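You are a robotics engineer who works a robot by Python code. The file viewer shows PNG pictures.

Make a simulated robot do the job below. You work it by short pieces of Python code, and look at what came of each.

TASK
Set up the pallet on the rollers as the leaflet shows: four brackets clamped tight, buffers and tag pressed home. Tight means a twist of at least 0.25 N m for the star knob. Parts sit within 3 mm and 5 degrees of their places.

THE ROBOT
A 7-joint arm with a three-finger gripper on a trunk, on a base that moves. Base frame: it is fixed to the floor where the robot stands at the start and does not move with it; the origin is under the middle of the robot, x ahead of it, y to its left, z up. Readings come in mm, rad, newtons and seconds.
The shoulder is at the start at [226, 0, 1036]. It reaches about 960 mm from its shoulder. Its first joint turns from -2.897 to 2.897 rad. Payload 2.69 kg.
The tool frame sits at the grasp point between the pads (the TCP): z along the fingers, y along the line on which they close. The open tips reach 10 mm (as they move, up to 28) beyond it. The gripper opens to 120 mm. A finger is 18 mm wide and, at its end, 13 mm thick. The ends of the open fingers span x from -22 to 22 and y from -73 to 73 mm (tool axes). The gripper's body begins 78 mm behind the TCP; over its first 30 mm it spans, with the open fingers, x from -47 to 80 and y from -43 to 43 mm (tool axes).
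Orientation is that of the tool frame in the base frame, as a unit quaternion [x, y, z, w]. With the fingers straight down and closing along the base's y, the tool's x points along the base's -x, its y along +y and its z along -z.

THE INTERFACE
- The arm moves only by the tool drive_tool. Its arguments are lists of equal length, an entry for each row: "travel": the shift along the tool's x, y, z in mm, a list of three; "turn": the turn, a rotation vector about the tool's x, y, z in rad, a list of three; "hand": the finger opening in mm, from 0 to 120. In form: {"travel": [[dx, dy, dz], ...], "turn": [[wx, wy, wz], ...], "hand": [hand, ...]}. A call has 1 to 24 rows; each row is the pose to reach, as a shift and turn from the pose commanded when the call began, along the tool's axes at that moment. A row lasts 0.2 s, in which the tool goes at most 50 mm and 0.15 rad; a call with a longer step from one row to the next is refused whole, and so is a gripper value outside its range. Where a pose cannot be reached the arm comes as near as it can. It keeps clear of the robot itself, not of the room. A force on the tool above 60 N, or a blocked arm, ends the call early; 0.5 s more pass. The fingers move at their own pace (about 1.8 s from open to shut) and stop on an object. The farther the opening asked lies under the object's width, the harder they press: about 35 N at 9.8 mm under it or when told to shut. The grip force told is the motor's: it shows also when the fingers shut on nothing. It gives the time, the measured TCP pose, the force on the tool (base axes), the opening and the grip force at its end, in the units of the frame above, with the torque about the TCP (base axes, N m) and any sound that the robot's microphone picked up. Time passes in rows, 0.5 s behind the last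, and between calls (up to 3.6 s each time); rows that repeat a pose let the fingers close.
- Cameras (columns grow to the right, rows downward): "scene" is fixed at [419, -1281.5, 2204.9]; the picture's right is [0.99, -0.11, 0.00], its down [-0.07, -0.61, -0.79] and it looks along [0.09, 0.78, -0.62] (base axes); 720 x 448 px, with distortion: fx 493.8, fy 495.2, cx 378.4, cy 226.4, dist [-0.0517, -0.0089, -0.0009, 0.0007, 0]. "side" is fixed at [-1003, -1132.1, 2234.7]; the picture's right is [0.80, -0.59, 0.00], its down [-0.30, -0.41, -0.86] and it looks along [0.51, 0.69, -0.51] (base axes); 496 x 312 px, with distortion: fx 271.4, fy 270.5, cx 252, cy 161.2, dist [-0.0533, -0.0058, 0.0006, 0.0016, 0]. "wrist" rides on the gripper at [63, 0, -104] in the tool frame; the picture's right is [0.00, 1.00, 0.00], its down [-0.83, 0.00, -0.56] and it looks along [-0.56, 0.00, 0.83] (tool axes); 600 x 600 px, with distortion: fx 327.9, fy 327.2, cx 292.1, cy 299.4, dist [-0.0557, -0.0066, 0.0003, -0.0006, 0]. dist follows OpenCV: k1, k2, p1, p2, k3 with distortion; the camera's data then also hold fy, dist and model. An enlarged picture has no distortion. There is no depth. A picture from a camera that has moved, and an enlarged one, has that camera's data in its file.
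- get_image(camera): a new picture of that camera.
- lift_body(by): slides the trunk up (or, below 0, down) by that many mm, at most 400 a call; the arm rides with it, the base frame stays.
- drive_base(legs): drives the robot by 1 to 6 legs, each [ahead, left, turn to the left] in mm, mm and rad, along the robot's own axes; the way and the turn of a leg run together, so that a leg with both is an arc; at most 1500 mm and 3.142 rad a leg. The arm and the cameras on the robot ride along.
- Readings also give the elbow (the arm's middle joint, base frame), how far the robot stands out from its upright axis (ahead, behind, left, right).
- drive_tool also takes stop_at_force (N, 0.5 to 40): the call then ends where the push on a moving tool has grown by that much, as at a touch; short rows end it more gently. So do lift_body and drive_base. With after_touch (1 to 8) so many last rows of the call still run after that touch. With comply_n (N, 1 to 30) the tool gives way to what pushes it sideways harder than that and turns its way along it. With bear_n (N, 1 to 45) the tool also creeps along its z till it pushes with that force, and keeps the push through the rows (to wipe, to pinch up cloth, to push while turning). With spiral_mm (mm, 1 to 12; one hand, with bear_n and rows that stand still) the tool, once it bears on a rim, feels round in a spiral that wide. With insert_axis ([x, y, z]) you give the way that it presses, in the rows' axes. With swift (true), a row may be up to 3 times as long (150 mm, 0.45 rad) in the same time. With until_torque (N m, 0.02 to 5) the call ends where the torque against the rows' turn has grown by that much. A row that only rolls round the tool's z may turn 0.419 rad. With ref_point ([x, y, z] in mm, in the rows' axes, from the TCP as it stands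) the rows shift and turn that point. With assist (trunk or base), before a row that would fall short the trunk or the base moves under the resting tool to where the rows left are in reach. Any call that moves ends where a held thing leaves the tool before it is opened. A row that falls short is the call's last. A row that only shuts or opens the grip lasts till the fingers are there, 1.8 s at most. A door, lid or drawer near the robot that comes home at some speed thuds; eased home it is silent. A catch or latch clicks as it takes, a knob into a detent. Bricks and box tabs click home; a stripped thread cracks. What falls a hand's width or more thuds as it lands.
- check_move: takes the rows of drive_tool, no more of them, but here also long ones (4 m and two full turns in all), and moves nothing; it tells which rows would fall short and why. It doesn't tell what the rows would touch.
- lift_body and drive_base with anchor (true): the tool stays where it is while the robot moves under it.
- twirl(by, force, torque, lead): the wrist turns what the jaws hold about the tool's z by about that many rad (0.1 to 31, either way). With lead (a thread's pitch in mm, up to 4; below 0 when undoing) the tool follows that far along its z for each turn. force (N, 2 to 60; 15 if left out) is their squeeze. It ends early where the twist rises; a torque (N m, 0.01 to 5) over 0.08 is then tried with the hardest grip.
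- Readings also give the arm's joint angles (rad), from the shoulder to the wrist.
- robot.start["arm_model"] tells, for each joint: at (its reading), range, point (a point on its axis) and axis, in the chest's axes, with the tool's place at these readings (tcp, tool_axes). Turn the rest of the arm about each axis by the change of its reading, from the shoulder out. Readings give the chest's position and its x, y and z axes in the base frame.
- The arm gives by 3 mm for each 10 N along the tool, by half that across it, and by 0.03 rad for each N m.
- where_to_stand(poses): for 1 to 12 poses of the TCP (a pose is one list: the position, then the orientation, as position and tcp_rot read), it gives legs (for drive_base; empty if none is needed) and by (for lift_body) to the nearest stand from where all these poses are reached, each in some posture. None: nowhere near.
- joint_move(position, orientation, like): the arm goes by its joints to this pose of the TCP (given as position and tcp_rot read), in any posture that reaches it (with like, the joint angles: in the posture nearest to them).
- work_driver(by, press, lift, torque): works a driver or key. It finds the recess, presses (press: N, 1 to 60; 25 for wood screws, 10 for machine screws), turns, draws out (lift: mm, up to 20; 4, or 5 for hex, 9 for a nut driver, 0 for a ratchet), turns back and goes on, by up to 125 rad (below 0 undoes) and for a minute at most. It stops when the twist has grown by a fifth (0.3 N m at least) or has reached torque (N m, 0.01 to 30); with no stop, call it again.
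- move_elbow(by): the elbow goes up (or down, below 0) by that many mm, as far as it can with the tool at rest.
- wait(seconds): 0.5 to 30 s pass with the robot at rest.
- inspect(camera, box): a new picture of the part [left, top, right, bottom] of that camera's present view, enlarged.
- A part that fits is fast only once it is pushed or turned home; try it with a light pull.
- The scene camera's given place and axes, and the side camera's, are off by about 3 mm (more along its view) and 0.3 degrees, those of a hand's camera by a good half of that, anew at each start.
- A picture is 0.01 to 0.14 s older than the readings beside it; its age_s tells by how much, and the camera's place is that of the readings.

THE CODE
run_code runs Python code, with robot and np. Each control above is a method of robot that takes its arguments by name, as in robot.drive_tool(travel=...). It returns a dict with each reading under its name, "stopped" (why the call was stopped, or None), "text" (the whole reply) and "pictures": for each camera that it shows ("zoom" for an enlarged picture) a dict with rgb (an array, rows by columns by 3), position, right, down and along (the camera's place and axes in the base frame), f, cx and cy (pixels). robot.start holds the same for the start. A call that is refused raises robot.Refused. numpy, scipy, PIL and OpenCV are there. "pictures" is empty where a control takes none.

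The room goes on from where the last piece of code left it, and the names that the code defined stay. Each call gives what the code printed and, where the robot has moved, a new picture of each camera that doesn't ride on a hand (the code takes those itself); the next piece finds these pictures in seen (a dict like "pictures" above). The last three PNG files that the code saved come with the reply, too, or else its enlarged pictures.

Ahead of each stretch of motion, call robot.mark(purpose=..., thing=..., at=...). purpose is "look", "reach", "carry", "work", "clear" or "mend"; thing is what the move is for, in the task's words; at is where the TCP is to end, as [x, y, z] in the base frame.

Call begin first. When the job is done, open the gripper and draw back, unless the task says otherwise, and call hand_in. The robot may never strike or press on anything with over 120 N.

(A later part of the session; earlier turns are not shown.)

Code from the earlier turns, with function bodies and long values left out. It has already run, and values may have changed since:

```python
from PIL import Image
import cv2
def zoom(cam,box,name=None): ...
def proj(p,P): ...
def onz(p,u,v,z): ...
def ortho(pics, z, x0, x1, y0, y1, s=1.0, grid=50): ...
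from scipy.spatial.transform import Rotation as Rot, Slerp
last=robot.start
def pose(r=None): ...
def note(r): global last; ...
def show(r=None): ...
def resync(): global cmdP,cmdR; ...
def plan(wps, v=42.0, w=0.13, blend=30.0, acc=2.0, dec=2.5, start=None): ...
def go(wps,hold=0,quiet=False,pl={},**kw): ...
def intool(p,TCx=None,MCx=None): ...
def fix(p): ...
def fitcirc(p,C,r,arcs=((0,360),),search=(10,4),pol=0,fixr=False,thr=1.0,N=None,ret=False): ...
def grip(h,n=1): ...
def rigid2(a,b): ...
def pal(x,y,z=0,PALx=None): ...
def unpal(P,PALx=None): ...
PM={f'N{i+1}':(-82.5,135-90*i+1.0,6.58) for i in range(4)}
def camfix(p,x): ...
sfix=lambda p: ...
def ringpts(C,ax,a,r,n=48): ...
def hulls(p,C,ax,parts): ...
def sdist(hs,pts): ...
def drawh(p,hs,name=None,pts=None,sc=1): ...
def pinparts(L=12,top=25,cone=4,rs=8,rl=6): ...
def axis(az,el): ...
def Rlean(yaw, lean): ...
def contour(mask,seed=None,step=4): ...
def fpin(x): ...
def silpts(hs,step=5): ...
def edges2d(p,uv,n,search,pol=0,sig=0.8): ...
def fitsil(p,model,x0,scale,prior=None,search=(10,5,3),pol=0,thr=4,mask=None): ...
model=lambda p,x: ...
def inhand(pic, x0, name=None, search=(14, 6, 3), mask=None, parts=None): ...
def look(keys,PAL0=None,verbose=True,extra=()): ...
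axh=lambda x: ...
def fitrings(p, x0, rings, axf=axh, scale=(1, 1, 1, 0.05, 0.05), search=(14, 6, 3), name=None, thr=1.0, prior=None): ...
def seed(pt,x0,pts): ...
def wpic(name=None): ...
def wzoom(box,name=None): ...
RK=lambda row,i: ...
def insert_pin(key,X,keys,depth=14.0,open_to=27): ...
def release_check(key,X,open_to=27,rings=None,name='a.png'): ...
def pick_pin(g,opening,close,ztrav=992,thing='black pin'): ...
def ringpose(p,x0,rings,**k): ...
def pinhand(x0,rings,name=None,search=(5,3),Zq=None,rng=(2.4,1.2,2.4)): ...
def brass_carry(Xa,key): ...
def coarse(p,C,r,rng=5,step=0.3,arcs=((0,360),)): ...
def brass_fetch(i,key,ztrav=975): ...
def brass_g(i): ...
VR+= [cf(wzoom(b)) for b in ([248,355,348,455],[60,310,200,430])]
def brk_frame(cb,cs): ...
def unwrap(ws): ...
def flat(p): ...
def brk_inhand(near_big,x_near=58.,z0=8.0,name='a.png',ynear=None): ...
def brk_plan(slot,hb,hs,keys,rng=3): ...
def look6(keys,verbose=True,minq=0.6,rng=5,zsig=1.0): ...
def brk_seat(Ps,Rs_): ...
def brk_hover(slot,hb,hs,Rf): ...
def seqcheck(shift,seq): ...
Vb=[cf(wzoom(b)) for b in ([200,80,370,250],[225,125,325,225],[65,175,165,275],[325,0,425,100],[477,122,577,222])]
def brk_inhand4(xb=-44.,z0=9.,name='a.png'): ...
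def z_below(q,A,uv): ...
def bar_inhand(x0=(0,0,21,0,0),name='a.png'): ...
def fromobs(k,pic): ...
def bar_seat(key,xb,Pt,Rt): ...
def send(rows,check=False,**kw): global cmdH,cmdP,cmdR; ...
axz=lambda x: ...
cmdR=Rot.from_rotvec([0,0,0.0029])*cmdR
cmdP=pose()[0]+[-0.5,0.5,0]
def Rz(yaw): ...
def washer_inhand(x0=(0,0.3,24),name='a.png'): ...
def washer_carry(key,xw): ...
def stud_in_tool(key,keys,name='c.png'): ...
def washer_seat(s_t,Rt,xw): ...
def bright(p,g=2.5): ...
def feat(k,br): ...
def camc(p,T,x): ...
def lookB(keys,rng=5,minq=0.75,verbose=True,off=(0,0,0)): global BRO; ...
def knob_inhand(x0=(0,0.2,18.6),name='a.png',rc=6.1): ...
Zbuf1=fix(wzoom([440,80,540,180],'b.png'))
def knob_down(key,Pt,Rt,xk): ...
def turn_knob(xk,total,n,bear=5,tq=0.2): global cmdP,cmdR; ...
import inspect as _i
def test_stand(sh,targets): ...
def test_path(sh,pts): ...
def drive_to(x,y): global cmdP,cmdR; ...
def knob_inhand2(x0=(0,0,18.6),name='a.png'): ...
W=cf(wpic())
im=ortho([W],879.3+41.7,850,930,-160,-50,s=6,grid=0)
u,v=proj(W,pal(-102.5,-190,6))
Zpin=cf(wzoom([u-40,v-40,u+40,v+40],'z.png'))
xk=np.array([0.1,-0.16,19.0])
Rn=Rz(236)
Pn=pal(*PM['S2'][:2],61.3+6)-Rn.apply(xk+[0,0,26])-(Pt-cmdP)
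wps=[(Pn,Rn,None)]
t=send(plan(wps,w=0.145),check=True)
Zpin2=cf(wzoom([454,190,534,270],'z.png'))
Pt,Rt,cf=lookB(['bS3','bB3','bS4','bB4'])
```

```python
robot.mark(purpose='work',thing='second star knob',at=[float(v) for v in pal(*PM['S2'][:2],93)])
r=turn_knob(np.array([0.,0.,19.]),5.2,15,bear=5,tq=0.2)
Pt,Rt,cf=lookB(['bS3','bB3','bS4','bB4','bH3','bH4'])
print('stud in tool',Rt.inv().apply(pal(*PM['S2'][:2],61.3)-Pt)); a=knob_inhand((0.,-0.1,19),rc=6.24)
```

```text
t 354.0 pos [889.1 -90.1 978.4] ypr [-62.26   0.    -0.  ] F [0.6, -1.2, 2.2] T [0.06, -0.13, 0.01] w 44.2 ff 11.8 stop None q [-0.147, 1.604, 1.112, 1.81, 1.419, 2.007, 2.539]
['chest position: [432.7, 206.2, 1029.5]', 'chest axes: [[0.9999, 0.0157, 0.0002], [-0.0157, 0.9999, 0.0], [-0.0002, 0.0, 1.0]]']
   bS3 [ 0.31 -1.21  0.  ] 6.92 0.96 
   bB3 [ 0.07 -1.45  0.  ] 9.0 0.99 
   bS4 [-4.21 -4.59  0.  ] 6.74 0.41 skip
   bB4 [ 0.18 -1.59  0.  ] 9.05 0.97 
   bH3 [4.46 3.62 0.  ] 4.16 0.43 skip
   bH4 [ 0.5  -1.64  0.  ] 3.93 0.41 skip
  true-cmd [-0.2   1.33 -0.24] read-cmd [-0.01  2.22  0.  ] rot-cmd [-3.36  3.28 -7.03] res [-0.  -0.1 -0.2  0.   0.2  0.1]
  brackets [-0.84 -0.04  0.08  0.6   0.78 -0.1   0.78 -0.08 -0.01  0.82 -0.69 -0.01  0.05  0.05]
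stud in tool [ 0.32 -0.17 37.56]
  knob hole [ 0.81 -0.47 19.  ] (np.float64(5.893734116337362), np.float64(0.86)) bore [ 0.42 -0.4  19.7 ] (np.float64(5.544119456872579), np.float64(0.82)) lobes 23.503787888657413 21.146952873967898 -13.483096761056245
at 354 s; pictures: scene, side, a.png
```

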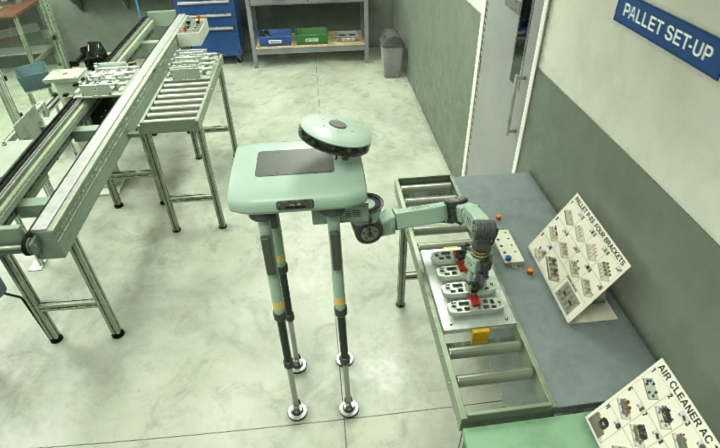

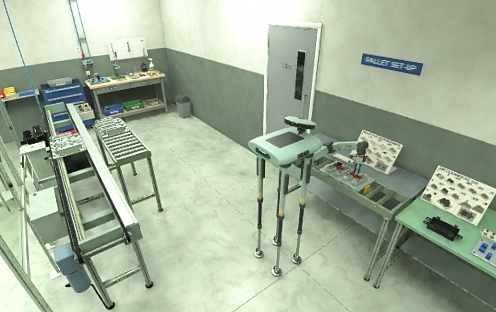

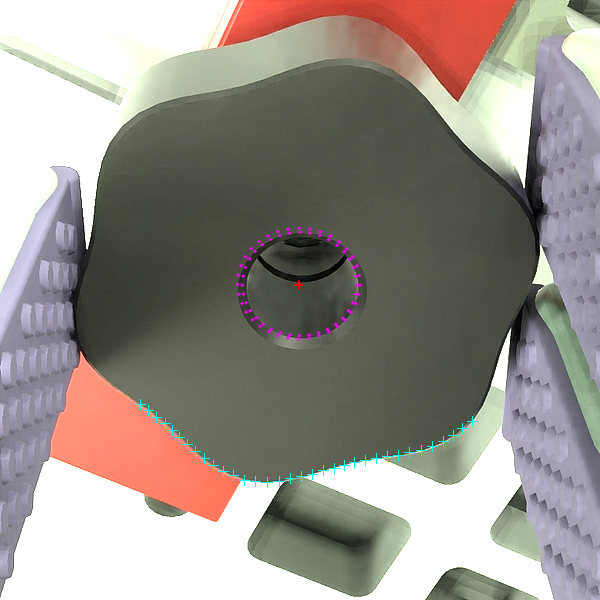

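```python
r=note(robot.twirl(by=26,force=15,torque=0.4,lead=1.5)); print(r['text'])
if not r['stopped'] and 'stopped' not in r['text']:
    resync(); cmdH=float(round(r['width']))
    Pt,Rt,cf=lookB(['bS3','bB3','bS4','bB4'])
    print('seated top in tool',Rt.inv().apply(pal(*PM['S2'][:2],75.7)-Pt))
    a,X=knob_inhand2((0,0,18)); p=wpic('w.png')
```

```text
clock: 421.2
position: [888.2, -90.4, 972.7]
tcp_rot: [0.521, 0.854, 0.002, -0.002]
force: [0.2, -0.5, 0.5]
mean force: [-0.07, -0.17, 0.11]
torque: [0.03, -0.02, -0.01]
width: 66.9
finger_force: 0.0
joint angles: [-0.194, 1.703, 1.206, 1.815, 1.342, 1.892, 2.567]
elbow: [888.9, 250.0, 1090.4]
trunk travel left (down, up): [-606.0, 7.0]
robot x, y, heading: [305.8, 206.0, 0.016]
stands out: [656.0, 306.0, 306.0, 354.0]
chest position: [432.9, 206.2, 1029.5]
chest axes: [[0.9999, 0.0157, 0.0], [-0.0157, 0.9999, 0.0], [0.0, 0.0, 1.0]]
fingers rolled: 18.85
strokes: 7
   bS3 [-1.02  0.8   0.  ] 6.89 0.96 
   bB3 [-0.64  0.04  0.  ] 8.98 1.0 
   bS4 [-0.78  0.99  0.  ] 6.81 0.79 
   bB4 [-0.23  0.32  0.  ] 9.03 0.97 
  true-cmd [ 0.57 -0.37  0.41] read-cmd [0. 0. 0.] rot-cmd [0.16 2.37 0.76] res [-0.5  0.2  0.2 -0.2  0.6  0.2 -0.2 -0.1]
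  brackets [-0.84 -0.03  0.09  0.59  0.78 -0.1   0.77 -0.08  0.01  0.82 -0.7  -0.    0.04  0.04]
seated top in tool [-0.05 -0.2  18.11]
  hole [-0.23 -0.13 18.  ] (np.float64(6.225322686413671), np.float64(0.99)) bore [-0.18 -0.13 18.7 ] (np.float64(5.422871408459838), np.float64(1.0)) scaled [-0.34 -0.13 18.22]
at 421 s; pictures: scene, side, a.png, w.png
```

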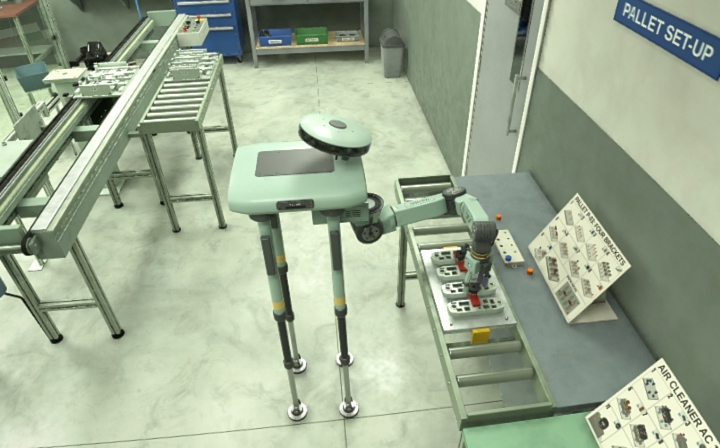

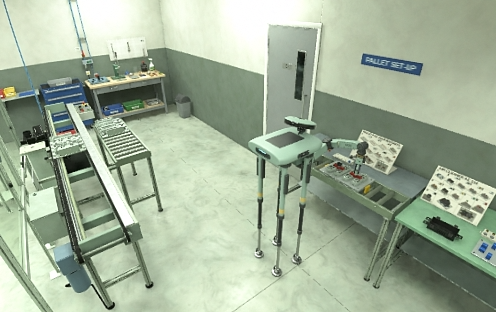

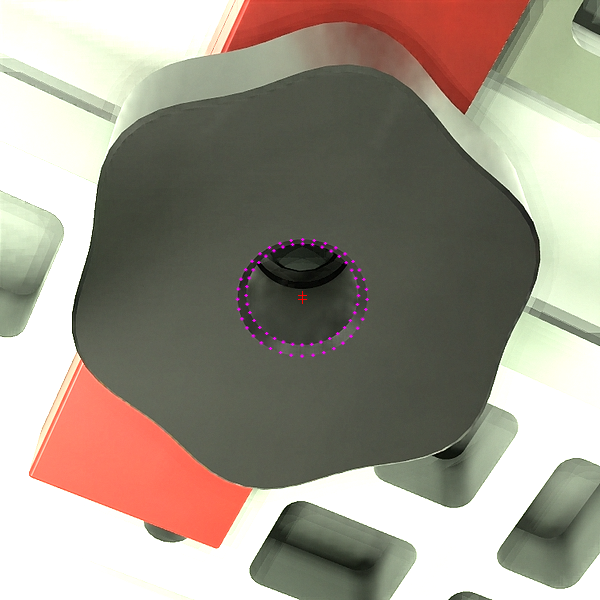

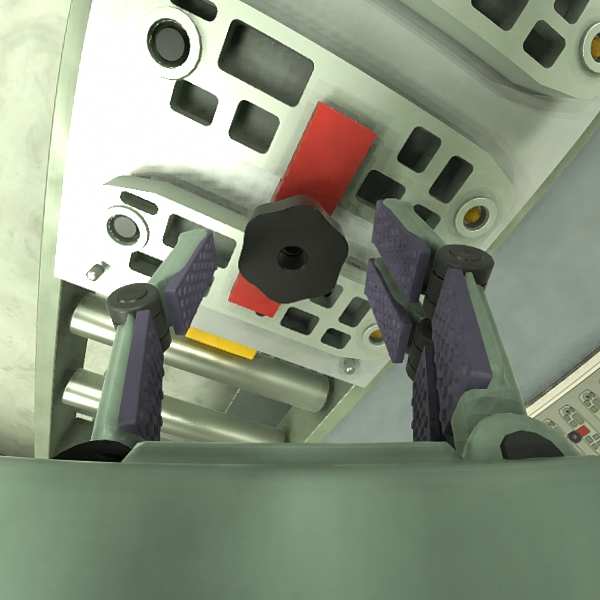

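```python
r=note(robot.twirl(by=10,force=15,torque=0.4,lead=1.5)); print(r['text'])
resync(); cmdH=float(round(r['width']))
Pt,Rt,cf=lookB(['bS3','bB3','bS4','bB4','bH3','bH4'])
print('seated top in tool',Rt.inv().apply(pal(*PM['S2'][:2],75.7)-Pt))
a,X=knob_inhand2((0,0,18)); W=cf(wpic('w.png'))
im=ortho([W],879.3+41.7,845,935,-170,-10,s=5,grid=0); Image.fromarray(im).save('o.png')
```

```text
clock: 443.3
position: [888.1, -90.7, 972.7]
tcp_rot: [-0.506, 0.862, 0.002, 0.004]
force: [-0.4, -0.6, 0.0]
mean force: [0.08, -0.15, -0.25]
torque: [0.02, 0.02, 0.03]
width: 66.9
finger_force: 0.1
joint angles: [-0.257, 1.916, 1.365, 1.819, 1.187, 1.681, 0.478]
elbow: [867.2, 264.8, 1158.1]
trunk travel left (down, up): [-606.0, 7.0]
robot x, y, heading: [305.8, 206.0, 0.016]
stands out: [646.0, 306.0, 306.0, 386.0]
chest position: [432.9, 206.2, 1029.5]
chest axes: [[0.9999, 0.0157, 0.0], [-0.0157, 0.9999, 0.0], [0.0, 0.0, 1.0]]
fingers rolled: 1.902
strokes: 3
stopped: the twist at the wrist rose to the torque asked for
   bS3 [0.12 1.   0.  ] 6.94 1.0 
   bB3 [-0.31  0.76  0.  ] 8.99 1.0 
   bS4 [0.19 0.85 0.  ] 6.91 0.97 
   bB4 [-0.03  0.55  0.  ] 8.96 1.0 
   bH3 [-0.78 -5.06  0.  ] 3.84 0.47 skip
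   bH4 [0.26 0.77 0.  ] 3.97 1.0 
  true-cmd [-0.   -0.67 -0.33] read-cmd [0. 0. 0.] rot-cmd [-1.27  0.82 -2.1 ] res [ 0.7  0.2 -0.7  0.2 -0.1  0.9  0.1  0.   0.  -1.2]
  brackets [-0.84 -0.03  0.09  0.6   0.78 -0.1   0.77 -0.08 -0.    0.82 -0.68 -0.02  0.03  0.11]
seated top in tool [-0.59 -0.11 17.38]
  hole [-1.04 -0.14 18.  ] (np.float64(6.224936715148168), np.float64(1.0)) bore [-0.98 -0.14 18.7 ] (np.float64(5.425857569468761), np.float64(1.0)) scaled [-1.14 -0.14 18.19]
at 443 s; pictures: scene, side, a.png, w.png, o.png
```

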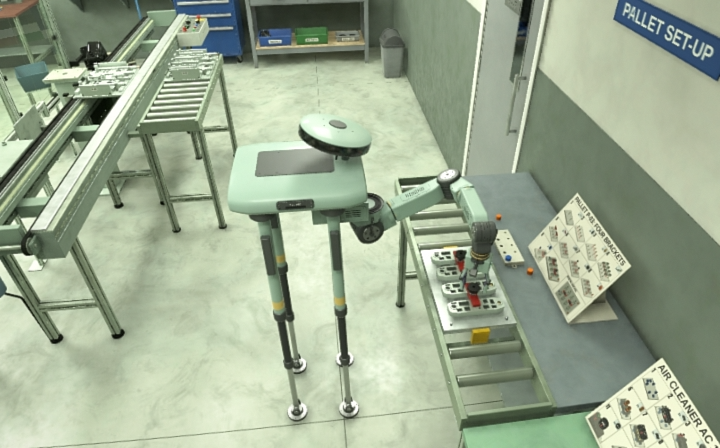

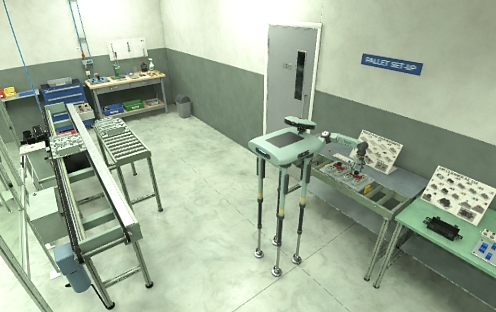

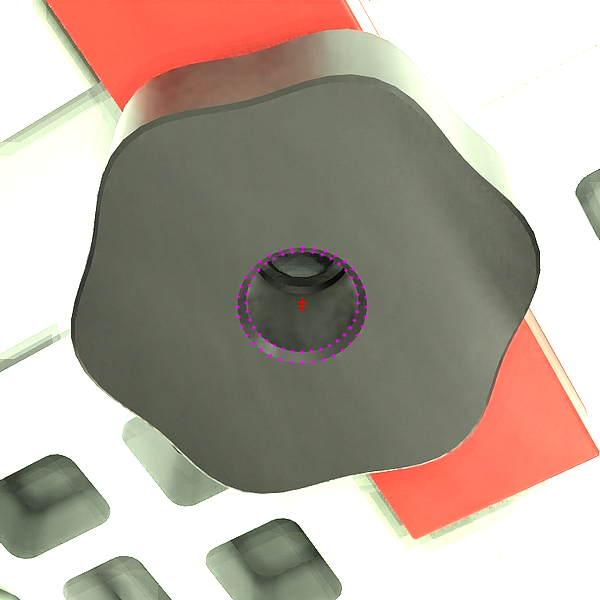

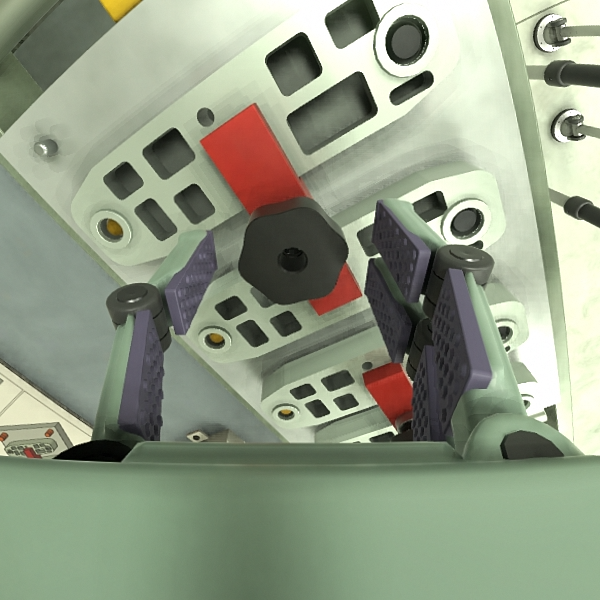

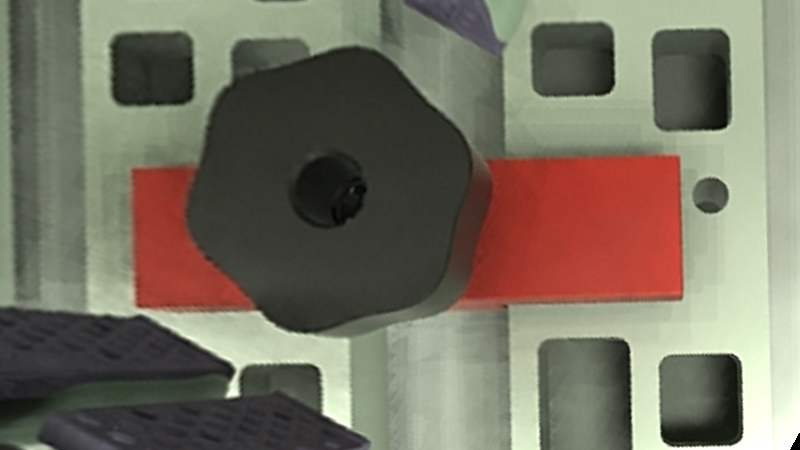

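```python
Sb2=sfix(zoom('scene',[518,263,544,280]));Sb1=sfix(zoom('scene',[486,209,512,226]));St=sfix(zoom('scene',[496,250,522,267]))
Lf=zoom('scene',[525,190,635,325])
Image.fromarray(Lf['rgb']).save('l.png')
def rs(im,h=330): return cv2.resize(im,(int(im.shape[1]*h/im.shape[0]),h),interpolation=cv2.INTER_AREA)
Image.fromarray(np.hstack([rs(p['rgb'],300) for p in (Sb2,Sb1,St)])).save('a.png')
Image.fromarray(np.hstack([rs(p['rgb'],450) for p in (Vb[2],VR[2],Zbuf1)])).save('b.png')
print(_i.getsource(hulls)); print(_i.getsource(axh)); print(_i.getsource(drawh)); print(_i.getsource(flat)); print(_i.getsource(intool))
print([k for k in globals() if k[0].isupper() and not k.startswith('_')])
```

```text
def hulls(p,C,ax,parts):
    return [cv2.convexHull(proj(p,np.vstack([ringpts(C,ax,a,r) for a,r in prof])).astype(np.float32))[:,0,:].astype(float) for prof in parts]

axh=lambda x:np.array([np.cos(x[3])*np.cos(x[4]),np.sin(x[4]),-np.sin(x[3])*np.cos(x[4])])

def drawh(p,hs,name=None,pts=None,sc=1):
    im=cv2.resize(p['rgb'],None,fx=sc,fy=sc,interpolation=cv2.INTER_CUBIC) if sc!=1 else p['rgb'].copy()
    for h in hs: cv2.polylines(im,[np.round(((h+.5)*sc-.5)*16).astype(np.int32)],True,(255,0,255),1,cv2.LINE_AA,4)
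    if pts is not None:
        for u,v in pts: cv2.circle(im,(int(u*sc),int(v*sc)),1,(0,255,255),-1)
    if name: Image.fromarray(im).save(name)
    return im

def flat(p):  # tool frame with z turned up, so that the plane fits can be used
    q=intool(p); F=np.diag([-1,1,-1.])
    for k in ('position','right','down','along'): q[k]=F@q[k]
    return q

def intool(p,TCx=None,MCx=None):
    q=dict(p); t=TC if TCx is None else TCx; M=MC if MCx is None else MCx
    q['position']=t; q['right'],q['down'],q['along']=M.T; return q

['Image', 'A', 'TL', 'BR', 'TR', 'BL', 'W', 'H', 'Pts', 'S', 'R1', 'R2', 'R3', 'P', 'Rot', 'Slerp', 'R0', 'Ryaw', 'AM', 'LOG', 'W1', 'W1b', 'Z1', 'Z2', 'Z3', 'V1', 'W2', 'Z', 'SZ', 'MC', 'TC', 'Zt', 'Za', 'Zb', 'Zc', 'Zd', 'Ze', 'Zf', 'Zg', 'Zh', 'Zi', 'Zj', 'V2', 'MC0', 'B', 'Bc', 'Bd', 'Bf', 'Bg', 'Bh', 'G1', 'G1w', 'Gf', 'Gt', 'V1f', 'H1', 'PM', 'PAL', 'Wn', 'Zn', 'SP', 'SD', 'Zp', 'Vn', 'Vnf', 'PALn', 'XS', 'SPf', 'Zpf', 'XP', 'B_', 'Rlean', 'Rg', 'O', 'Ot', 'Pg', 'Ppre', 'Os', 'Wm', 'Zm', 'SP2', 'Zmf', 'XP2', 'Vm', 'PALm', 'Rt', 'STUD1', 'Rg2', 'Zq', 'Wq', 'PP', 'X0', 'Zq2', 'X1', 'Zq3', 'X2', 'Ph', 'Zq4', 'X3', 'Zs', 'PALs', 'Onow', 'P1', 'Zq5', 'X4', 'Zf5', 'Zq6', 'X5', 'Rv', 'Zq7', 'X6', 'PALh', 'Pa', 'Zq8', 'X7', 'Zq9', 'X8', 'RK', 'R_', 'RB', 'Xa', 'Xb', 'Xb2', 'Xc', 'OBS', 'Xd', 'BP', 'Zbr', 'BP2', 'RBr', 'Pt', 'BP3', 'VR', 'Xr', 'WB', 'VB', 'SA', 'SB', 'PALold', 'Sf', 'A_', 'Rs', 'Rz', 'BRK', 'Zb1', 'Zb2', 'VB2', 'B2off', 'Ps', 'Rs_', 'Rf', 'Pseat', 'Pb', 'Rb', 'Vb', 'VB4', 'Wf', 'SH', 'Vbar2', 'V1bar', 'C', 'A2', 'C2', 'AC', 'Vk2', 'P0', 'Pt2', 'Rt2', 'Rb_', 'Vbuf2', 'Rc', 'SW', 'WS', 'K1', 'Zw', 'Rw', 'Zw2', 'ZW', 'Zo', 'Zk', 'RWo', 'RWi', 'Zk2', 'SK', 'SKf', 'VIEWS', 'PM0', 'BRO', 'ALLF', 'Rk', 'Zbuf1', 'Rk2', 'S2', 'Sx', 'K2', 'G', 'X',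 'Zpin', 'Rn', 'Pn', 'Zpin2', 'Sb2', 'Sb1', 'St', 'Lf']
at 443 s; pictures: l.png, a.png, b.png
```

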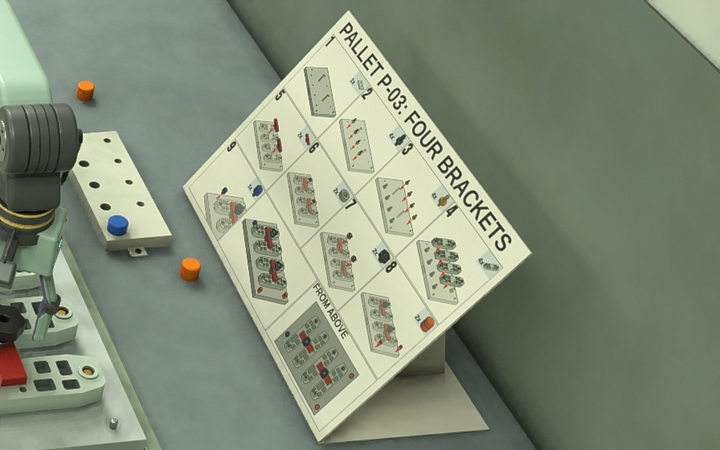

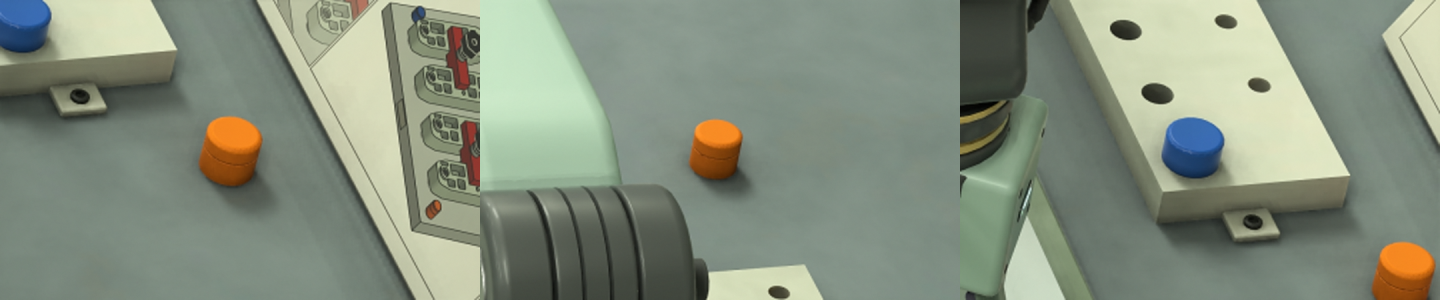

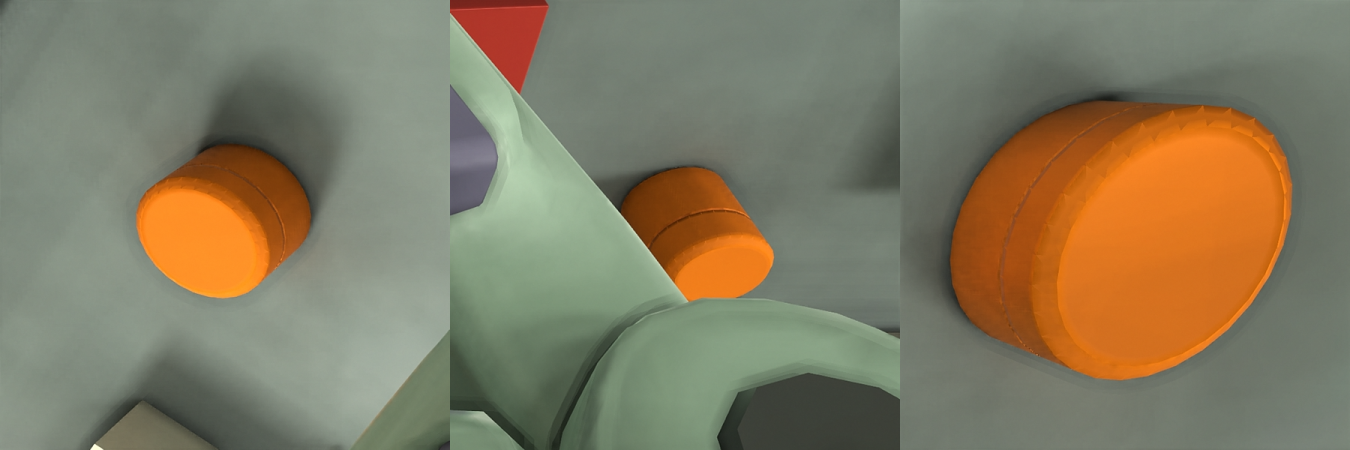

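```python
def chroma(p,kind='o'):
    q=dict(p); im=p['rgb'].astype(float); s=im.sum(2)+30
    g=((im[...,0]-im[...,2])/s if kind=='o' else (im[...,2]-im[...,0])/s)
    q['rgb']=np.repeat(np.clip(g*400+60,0,255)[...,None],3,2).astype(np.uint8); return q
UP=np.array([0,0,1.])
def bufprof(r,h,c=1.8): return [[(0,r-0.4),(0.4,r),(h-c,r),(h-0.3*c,r-0.3*c),(h,r-c)]]
ims=[]
for nm,p,x0 in [('b2',Sb2,(1142,52)),('b1',Sb1,(1142,405))]:
    q=chroma(p); ys,xs=np.nonzero(q['rgb'][...,0]>150); m=(abs(xs-360)<150)&(abs(ys-230)<150); c0=onz(p,xs[m].mean(),ys[m].mean(),866.5)
    mod=lambda p,x:hulls(p,np.array([x[0],x[1],856.5]),UP,bufprof(x[2],x[3]))
    x,qq,s=fitsil(q,mod,[c0[0],c0[1],10.5,21],[1,1,1,1],search=(12,6,3)); print(nm,x,s); ims.append(rs(drawh(p,mod(p,x)),300))
p=St; q=chroma(p,'b'); ys,xs=np.nonzero(q['rgb'][...,0]>130); c0=onz(p,xs.mean(),ys.mean(),883)
print('rack top',[k for k in ('RK','RB') ], RK if np.size(RK)<30 else type(RK))
mod=lambda p,x:hulls(p,np.array([x[0],x[1],874.5]),UP,bufprof(x[2],x[3]))
x,qq,s=fitsil(q,mod,[c0[0],c0[1],12,14],[1,1,1,1],search=(14,6,3)); print('tag',x,s); ims.append(rs(drawh(p,mod(p,x)),300))
Image.fromarray(np.hstack(ims)).save('a.png')
ims=[]
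for nm,p,uv in [('bN',Zpin,(-102.5,-190)),('bF',Zpin2,(97.5,-190))]:
    mod=lambda p,x:hulls(p,pal(x[0],x[1],0),UP,[[(0,x[2]),(x[3]-1.5,x[2]),(x[3],x[2]-1.5)]])
    x,qq,s=fitsil(p,mod,[uv[0],uv[1],4,12],[1,1,1,1],search=(10,6,3),thr=2); print(nm,x,s)
    c=fitcirc(p,coarse(p,pal(*uv,12),2.5,1.5,step=0.1),2.5,search=(4,2)); print('   top',unpal(c[0]),c[1:]); ims.append(rs(drawh(p,mod(p,x)),450))
Image.fromarray(np.hstack(ims)).save('b.png')
im=ortho([W],879.3+30,760,1020,-230,-90,s=3,grid=20); Image.fromarray(im).save('o.png')
```

```text
b2 [1163.77   52.09   10.9    19.79] (0.24, 1.0, 64)
b1 [1143.3   407.61   10.79   19.98] (0.22, 1.0, 55)
rack top ['RK', 'RB'] <function <lambda> at 0x7f1e16504fe0>
tag [1094.42  121.47   11.66   14.22] (0.22, 0.98, 59)
bN [-102.39 -189.94    3.97   11.3 ] (0.21, 0.93, 76)
   top [-102.19 -189.86   12.  ] (np.float64(2.705396629045014), np.float64(1.0))
bF [  97.76 -190.11    3.99   11.04] (0.15, 0.83, 75)
   top [  97.69 -189.5    12.  ] (np.float64(2.6048887454787355), np.float64(1.0))
at 443 s; pictures: a.png, b.png, o.png
```

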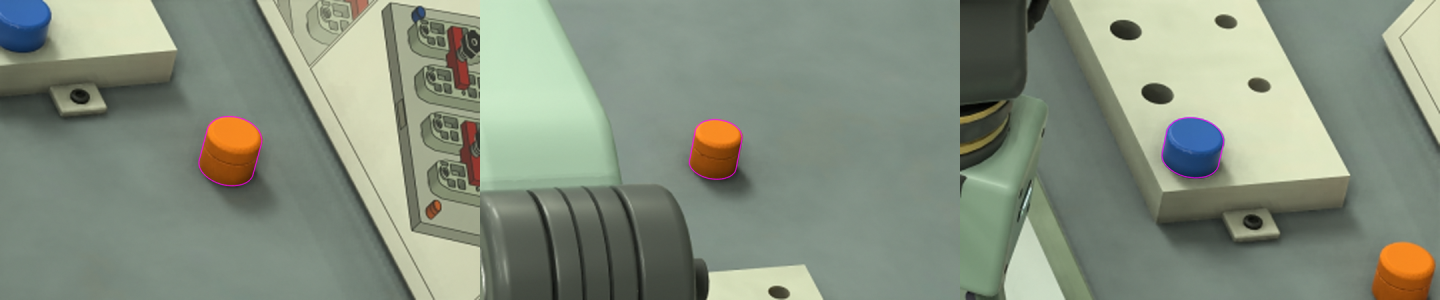

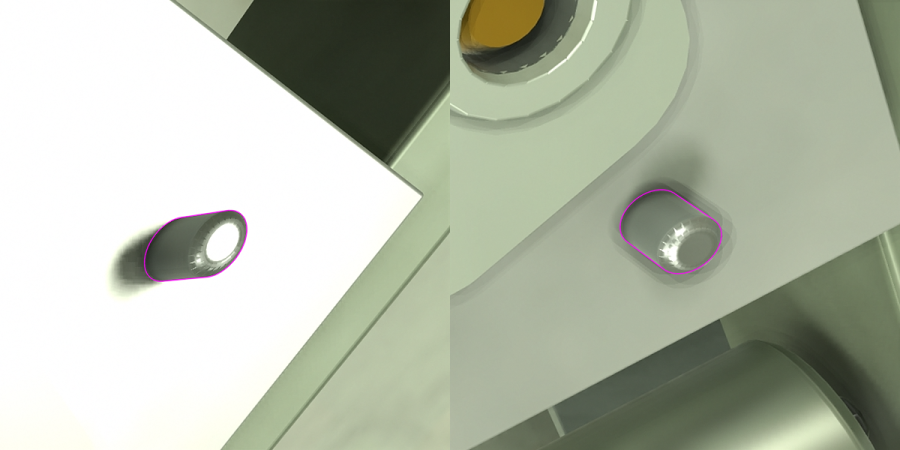

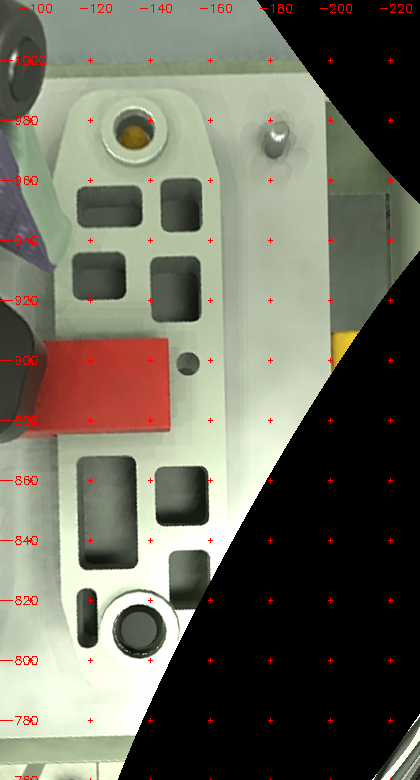

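```python
print(proj(Vb[2],np.array([1163.8,52.1,866])),Vb[2]['rgb'].shape)
B2=np.array([1163.8,52.1,856.5]); B1=np.array([1143.3,407.6,856.5])
PM['bF']=(97.7,-190.05,2.7,11.2); PM['bN']=(-102.35,-189.95,2.7,11.2)
robot.mark(purpose='reach',thing='orange buffer',at=[1163.8,52.1,893])
wps=[(cmdP+[0,0,38],None,67.),(np.r_[B2[:2]-[25,12],985],Rz(92),38.),(np.r_[B2[:2],925],Rz(95),38.)]
t=send(plan(wps,blend=[16,35]),check=True); print(t)
def buf_fit(x0,z0,name='a.png',kind='o',r=11.,h=20.,frame=None,free=False,half=55):
    Wp=wpic(); F=frame or fix
    u,v=proj(F(Wp),np.r_[x0[:2],z0+h/2]); p=F(wzoom([u-half,v-half,u+half,v+half])); q=chroma(p,kind)
    g=q['rgb'][...,0]; ys,xs=np.nonzero(g>(150 if kind=='o' else 130)); c0=onz(p,xs.mean(),ys.mean(),z0+h/2)
    mod=(lambda p,x:hulls(p,np.array([x[0],x[1],z0]),UP,bufprof(x[2],x[3]))) if free else (lambda p,x:hulls(p,np.array([x[0],x[1],z0]),UP,bufprof(r,h)))
    x,qq,s=fitsil(q,mod,[c0[0],c0[1]]+([r,h] if free else []),[1]*(4 if free else 2),search=(16,7,3)); drawh(p,mod(p,x),name,qq); print('  fit',x,s); return x
if 'every' in t:
    go(wps,pl=dict(blend=[16,35]))
    x=buf_fit(B2,856.5,free=True); x=buf_fit(B2,856.5); p=wpic('w.png')
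```

```text
[289.74 294.81] (600, 600, 3)
every row is in reach
t 445.9 pos [1162.3   51.6  923.6] ypr [94.78  0.   -0.  ] F [0.4, 0.0, -0.5] T [0.04, 0.02, 0.01] w 37.7 ff 0.1 stop None q [-0.26, 1.798, 1.573, 1.018, 1.377, 1.686, 0.735]
   meas-cmd [-1.5 -0.5 -1.4] [-1.99  5.   -3.8 ] rows 11
    ["joints allow a turn about the tool's z of: [2.269, -3.84]"]
  fit [1162.07   53.68   11.18   20.36] (0.23, 0.97, 173)
  fit [1161.97   53.51] (2.13, 0.36, 170)
at 446 s; pictures: scene, side, a.png, w.png
```

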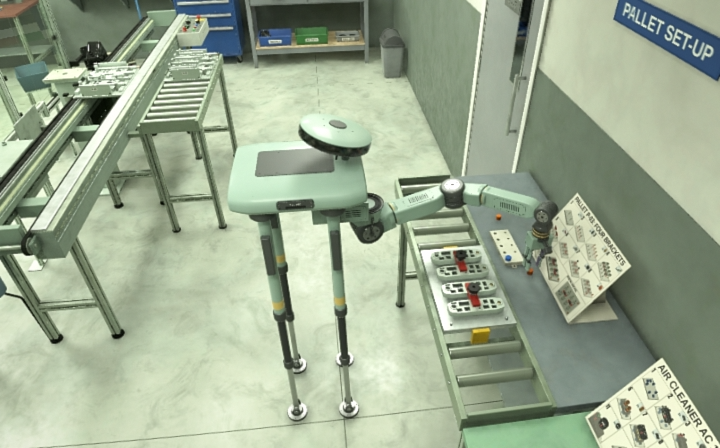

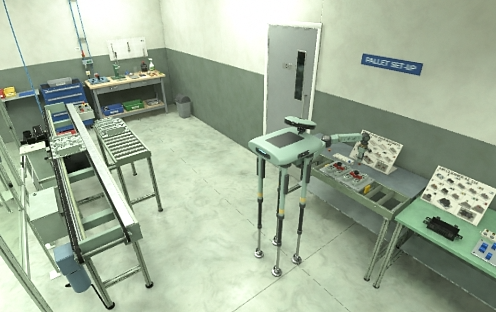

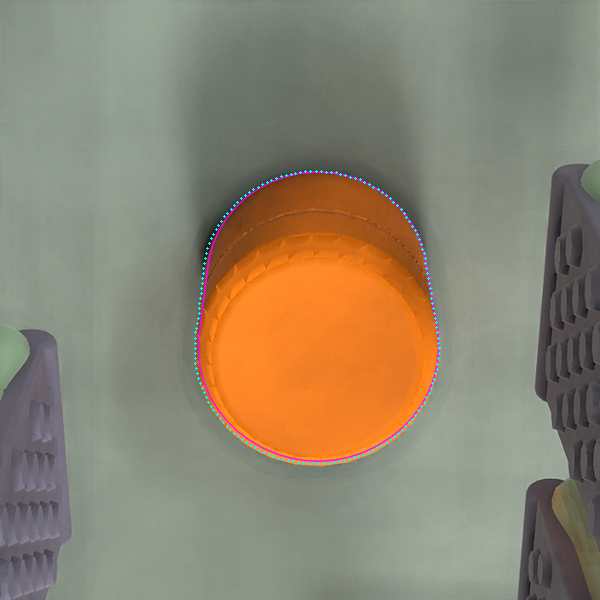

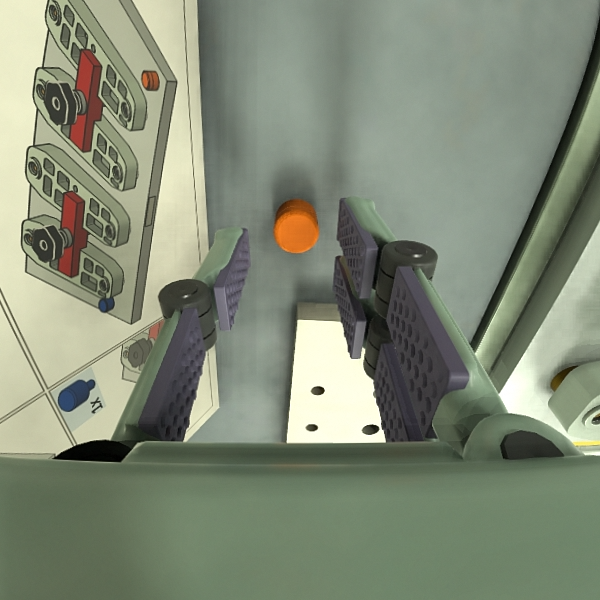

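```python
z1=wzoom([30,270,170,430]); z2=wzoom([100,30,200,130])
Image.fromarray(np.hstack([rs(np.rot90(z1['rgb'],-1).copy(),520),rs(np.rot90(z2['rgb'],-1).copy(),520)])).save('l.png')
x=buf_fit(B2,858.2,name=None)
G=np.array([x[0],x[1],858.2+6+30.2])
go([(G+[0,0,14],None,None),(G,None,None)],pl=dict(blend=7,v=22))
xb=buf_fit((0,0),-36.2,frame=flat); print('in tool',xb*[-1,1])
if np.hypot(*xb)<2.2:
    grip(16.5); xb=buf_fit((0,0),-36.2,frame=flat,free=True)
```

```text
fit [1162.09   53.02] (1.01, 0.5, 172)
t 447.2 pos [1162.3   52.6  892.5] ypr [94.78 -0.08 -0.08] F [0.0, -0.5, -0.1] T [-0.02, -0.01, 0.03] w 37.7 ff 0.0 stop None q [-0.284, 1.759, 1.592, 1.072, 1.398, 1.641, 0.71]
   meas-cmd [ 0.21 -0.42 -1.9 ] [-3.34  3.53 -3.81] rows 4
    ["joints allow a turn about the tool's z of: [2.269, -3.84]"]
  fit [-0.6  -0.25] (1.2, 0.45, 207)
in tool [ 0.6  -0.25]
t 447.9 pos [1162.3   52.3  892.5] ypr [94.78 -0.08 -0.08] F [0.0, 0.5, 1.0] T [0.01, -0.02, 0.01] w 21.2 ff 13.6 stop None q [-0.283, 1.759, 1.592, 1.072, 1.398, 1.641, 0.71]
  fit [-0.19  0.2  11.17 19.84] (0.66, 0.61, 209)
at 448 s; pictures: scene, side, l.png, a.png
```

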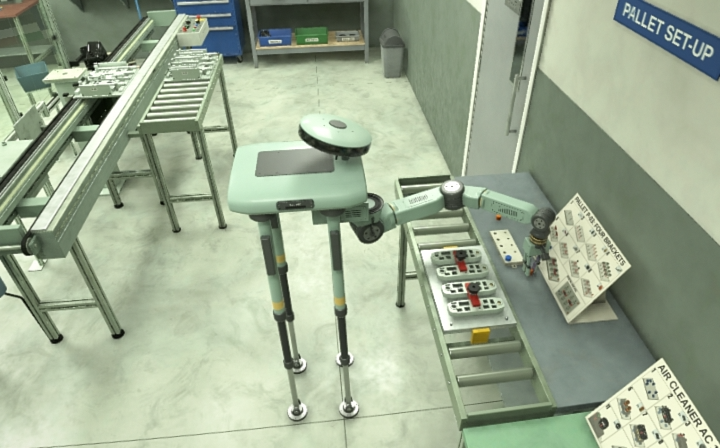

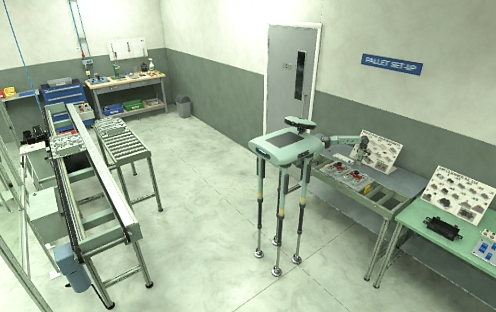

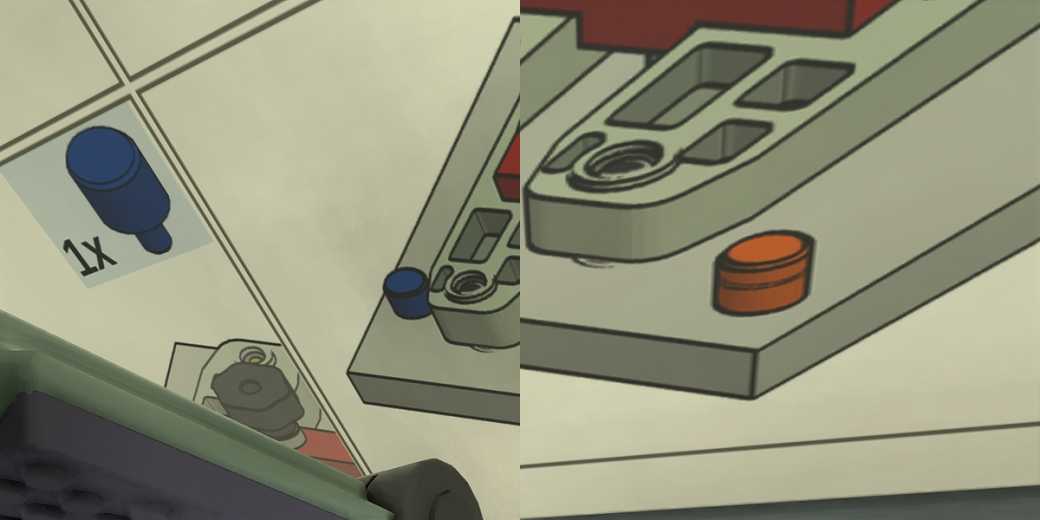

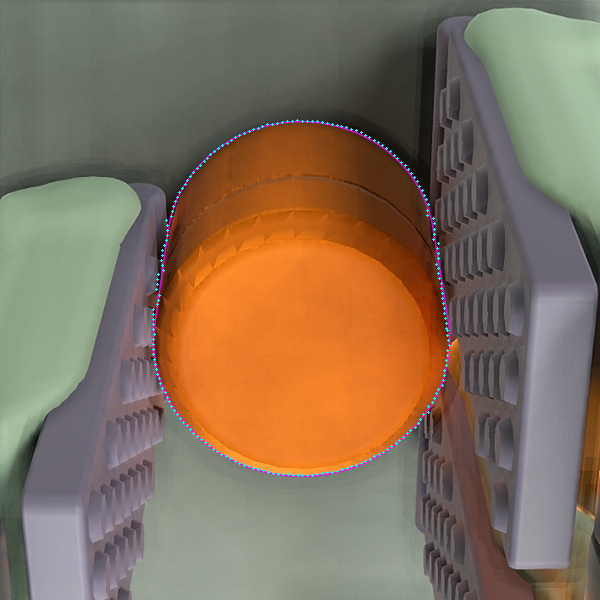

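```python
def pin_look(key,name='b.png',keys=()):
    m=PM[key]; Wp=fix(wpic('w.png')); u,v=proj(Wp,pal(m[0],m[1],6)); raw=wzoom([u-45,v-45,u+45,v+45]); p=fix(raw)
    c=fitcirc(p,coarse(p,pal(m[0],m[1],11.2),2.6,3.5,step=0.15),2.6,search=(4,2)); t=unpal(c[0])
    mod=lambda p,x:hulls(p,pal(x[0],x[1],0),UP,[[(0,3.98),(9.7,3.98),(11.2,2.6)]])
    x,qq,s=fitsil(p,mod,t[:2],[1,1],search=(10,6,3),thr=2); drawh(p,mod(p,x),name,qq)
    print('  pin top',t-[m[0],m[1],11.2],c[1:],'outline',x-m[:2],s)
    return pal(x[0],x[1],11.2),p['Rt'],c[0]
robot.mark(purpose='carry',thing='orange buffer',at=[float(v) for v in pal(*PM['bF'][:2],36.2)])
Rn=Rz(112); Pn=pal(*PM['bF'][:2],11.2)-Rn.apply([11,0,36.2+25])
wps=[(cmdP+[-3,-5,62],None,None),(Pn+[12,18,14],Rn,None),(Pn,Rn,None)]
t=send(plan(wps,blend=[30,12],v=36),check=True); print(t)
if 'every' in t:
    go(wps,pl=dict(blend=[30,12],v=36))
    xb=buf_fit((0,0),-36.2,frame=flat,free=True)
    Pp,Rt,Pc=pin_look('bF')
```

```text
every row is in reach
t 450.8 pos [ 985.1 -177.4  951.9] ypr [111.51  -0.09  -0.06] F [0.0, -0.4, 0.2] T [-0.01, -0.02, 0.01] w 21.2 ff 13.5 stop None q [0.042, 1.888, 1.559, 1.307, 1.267, 1.663, -0.155]
   meas-cmd [-1.45 -0.03  0.2 ] [-3.1   3.35 -8.59] rows 12
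    ["joints allow a turn about the tool's z of: [3.142, -2.967]"]
  fit [-0.12  0.24 11.18 19.63] (0.7, 0.66, 208)
  pin top [0.14 0.69 0.  ] (np.float64(2.5931169001765872), np.float64(1.0)) outline [0.21 1.26] (0.85, 0.57, 77)
at 451 s; pictures: scene, side, a.png, w.png, b.png
```

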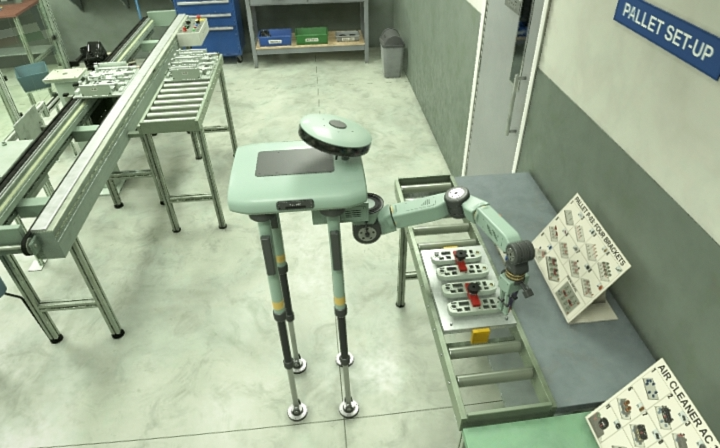

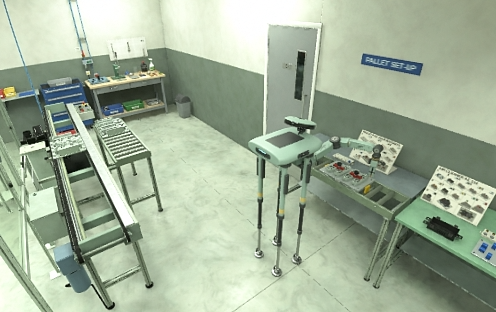

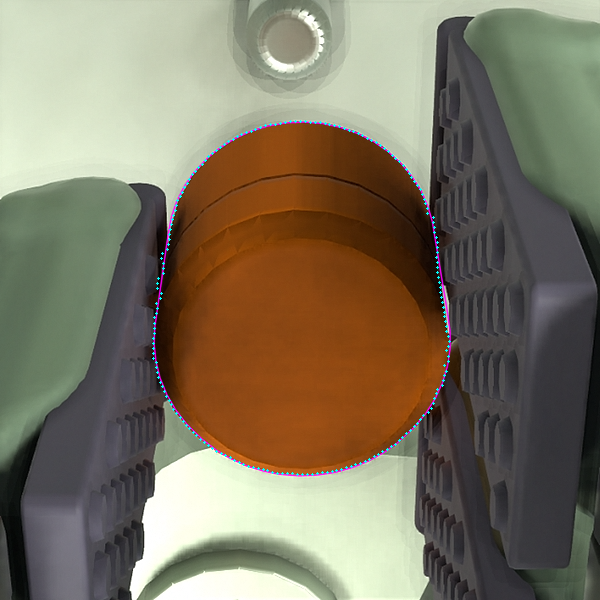

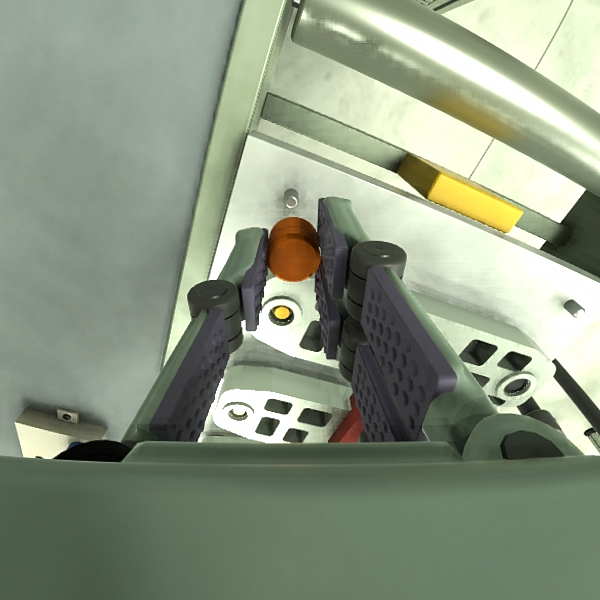

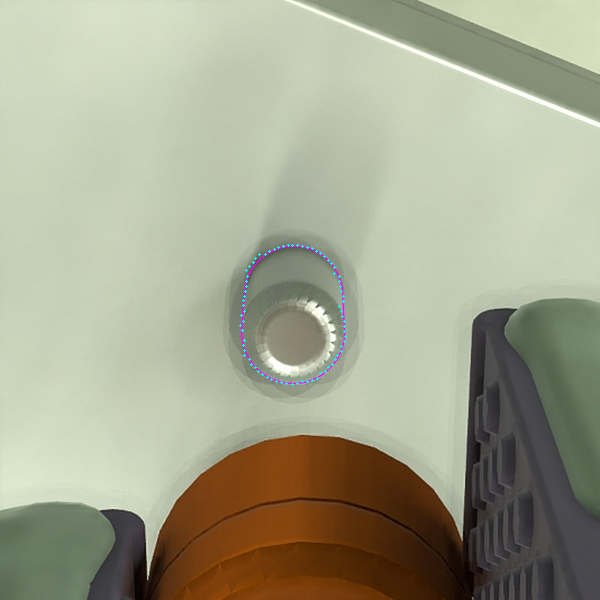

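```python
def down_on(Ptop,Rt,xbot,rowsz=(2.5,0.5,-1.5,-3.5,-5.5,-7.5,-9.5,-11.5,-13.5),force=5,pre=6):
    dn=Rt.apply([0,0,1]); Rc=Rot.from_rotvec(0.7*np.cross(dn,[0,0,-1.]))
    d=Ptop-(cmdP+Rc.apply(Rt.apply(xbot))); print('  move',d)
    Pa=cmdP+d; Rn=Rc*cmdR
    rows=plan([(Pa+[0,0,pre+6],Rn,None),(Pa+[0,0,pre],Rn,None)],v=9,blend=4,acc=1.5,dec=1.2)+[(Pa+[0,0,z],Rn,cmdH) for z in rowsz]
    r=send(rows,stop_at_force=force); show(); print('  below first level: cmd',Pa[2]-cmdP[2],'read-cmd',pose()[0]-cmdP); print(r['text'].split('\n')[14:]); return Pa
off0=pose()[0]-cmdP; print(off0)
Pa=down_on((Pp+2*Pc)/3,Rt,np.array([0.3,0.24,35.8]))
xb=buf_fit((0,0),-36.2,frame=flat,free=True)
z=zoom('scene',[490,298,530,324],'z.png')
```

```text
[-1.45 -0.03  0.2 ]
  move [  4.65  -8.82 -25.4 ]
t 454.3 pos [ 989.9 -185.6  914.4] ypr [111.51  -0.09  -0.06] F [0.2, -0.1, 0.6] T [0.0, -0.06, 0.0] w 21.2 ff 13.5 stop stopped in row 13: the force on the tool changed by as much as was asked; the commanded pose now lies on the row's line, as far along as the tool got q [0.059, 1.841, 1.599, 1.304, 1.304, 1.614, -0.157]
  below first level: cmd 11.900039420088774 read-cmd [-1.29  0.59  0.  ]
['chest axes: [[0.9999, 0.0157, 0.0], [-0.0157, 0.9999, 0.0], [0.0, 0.0, 1.0]]', 'heard: snap', "stopped in row 13: the force on the tool changed by as much as was asked; the commanded pose now lies on the row's line, as far along as the tool got"]
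  fit [-0.28  0.24 11.03 20.21] (0.49, 0.78, 208)
at 454 s; pictures: scene, side, a.png, z.png
```

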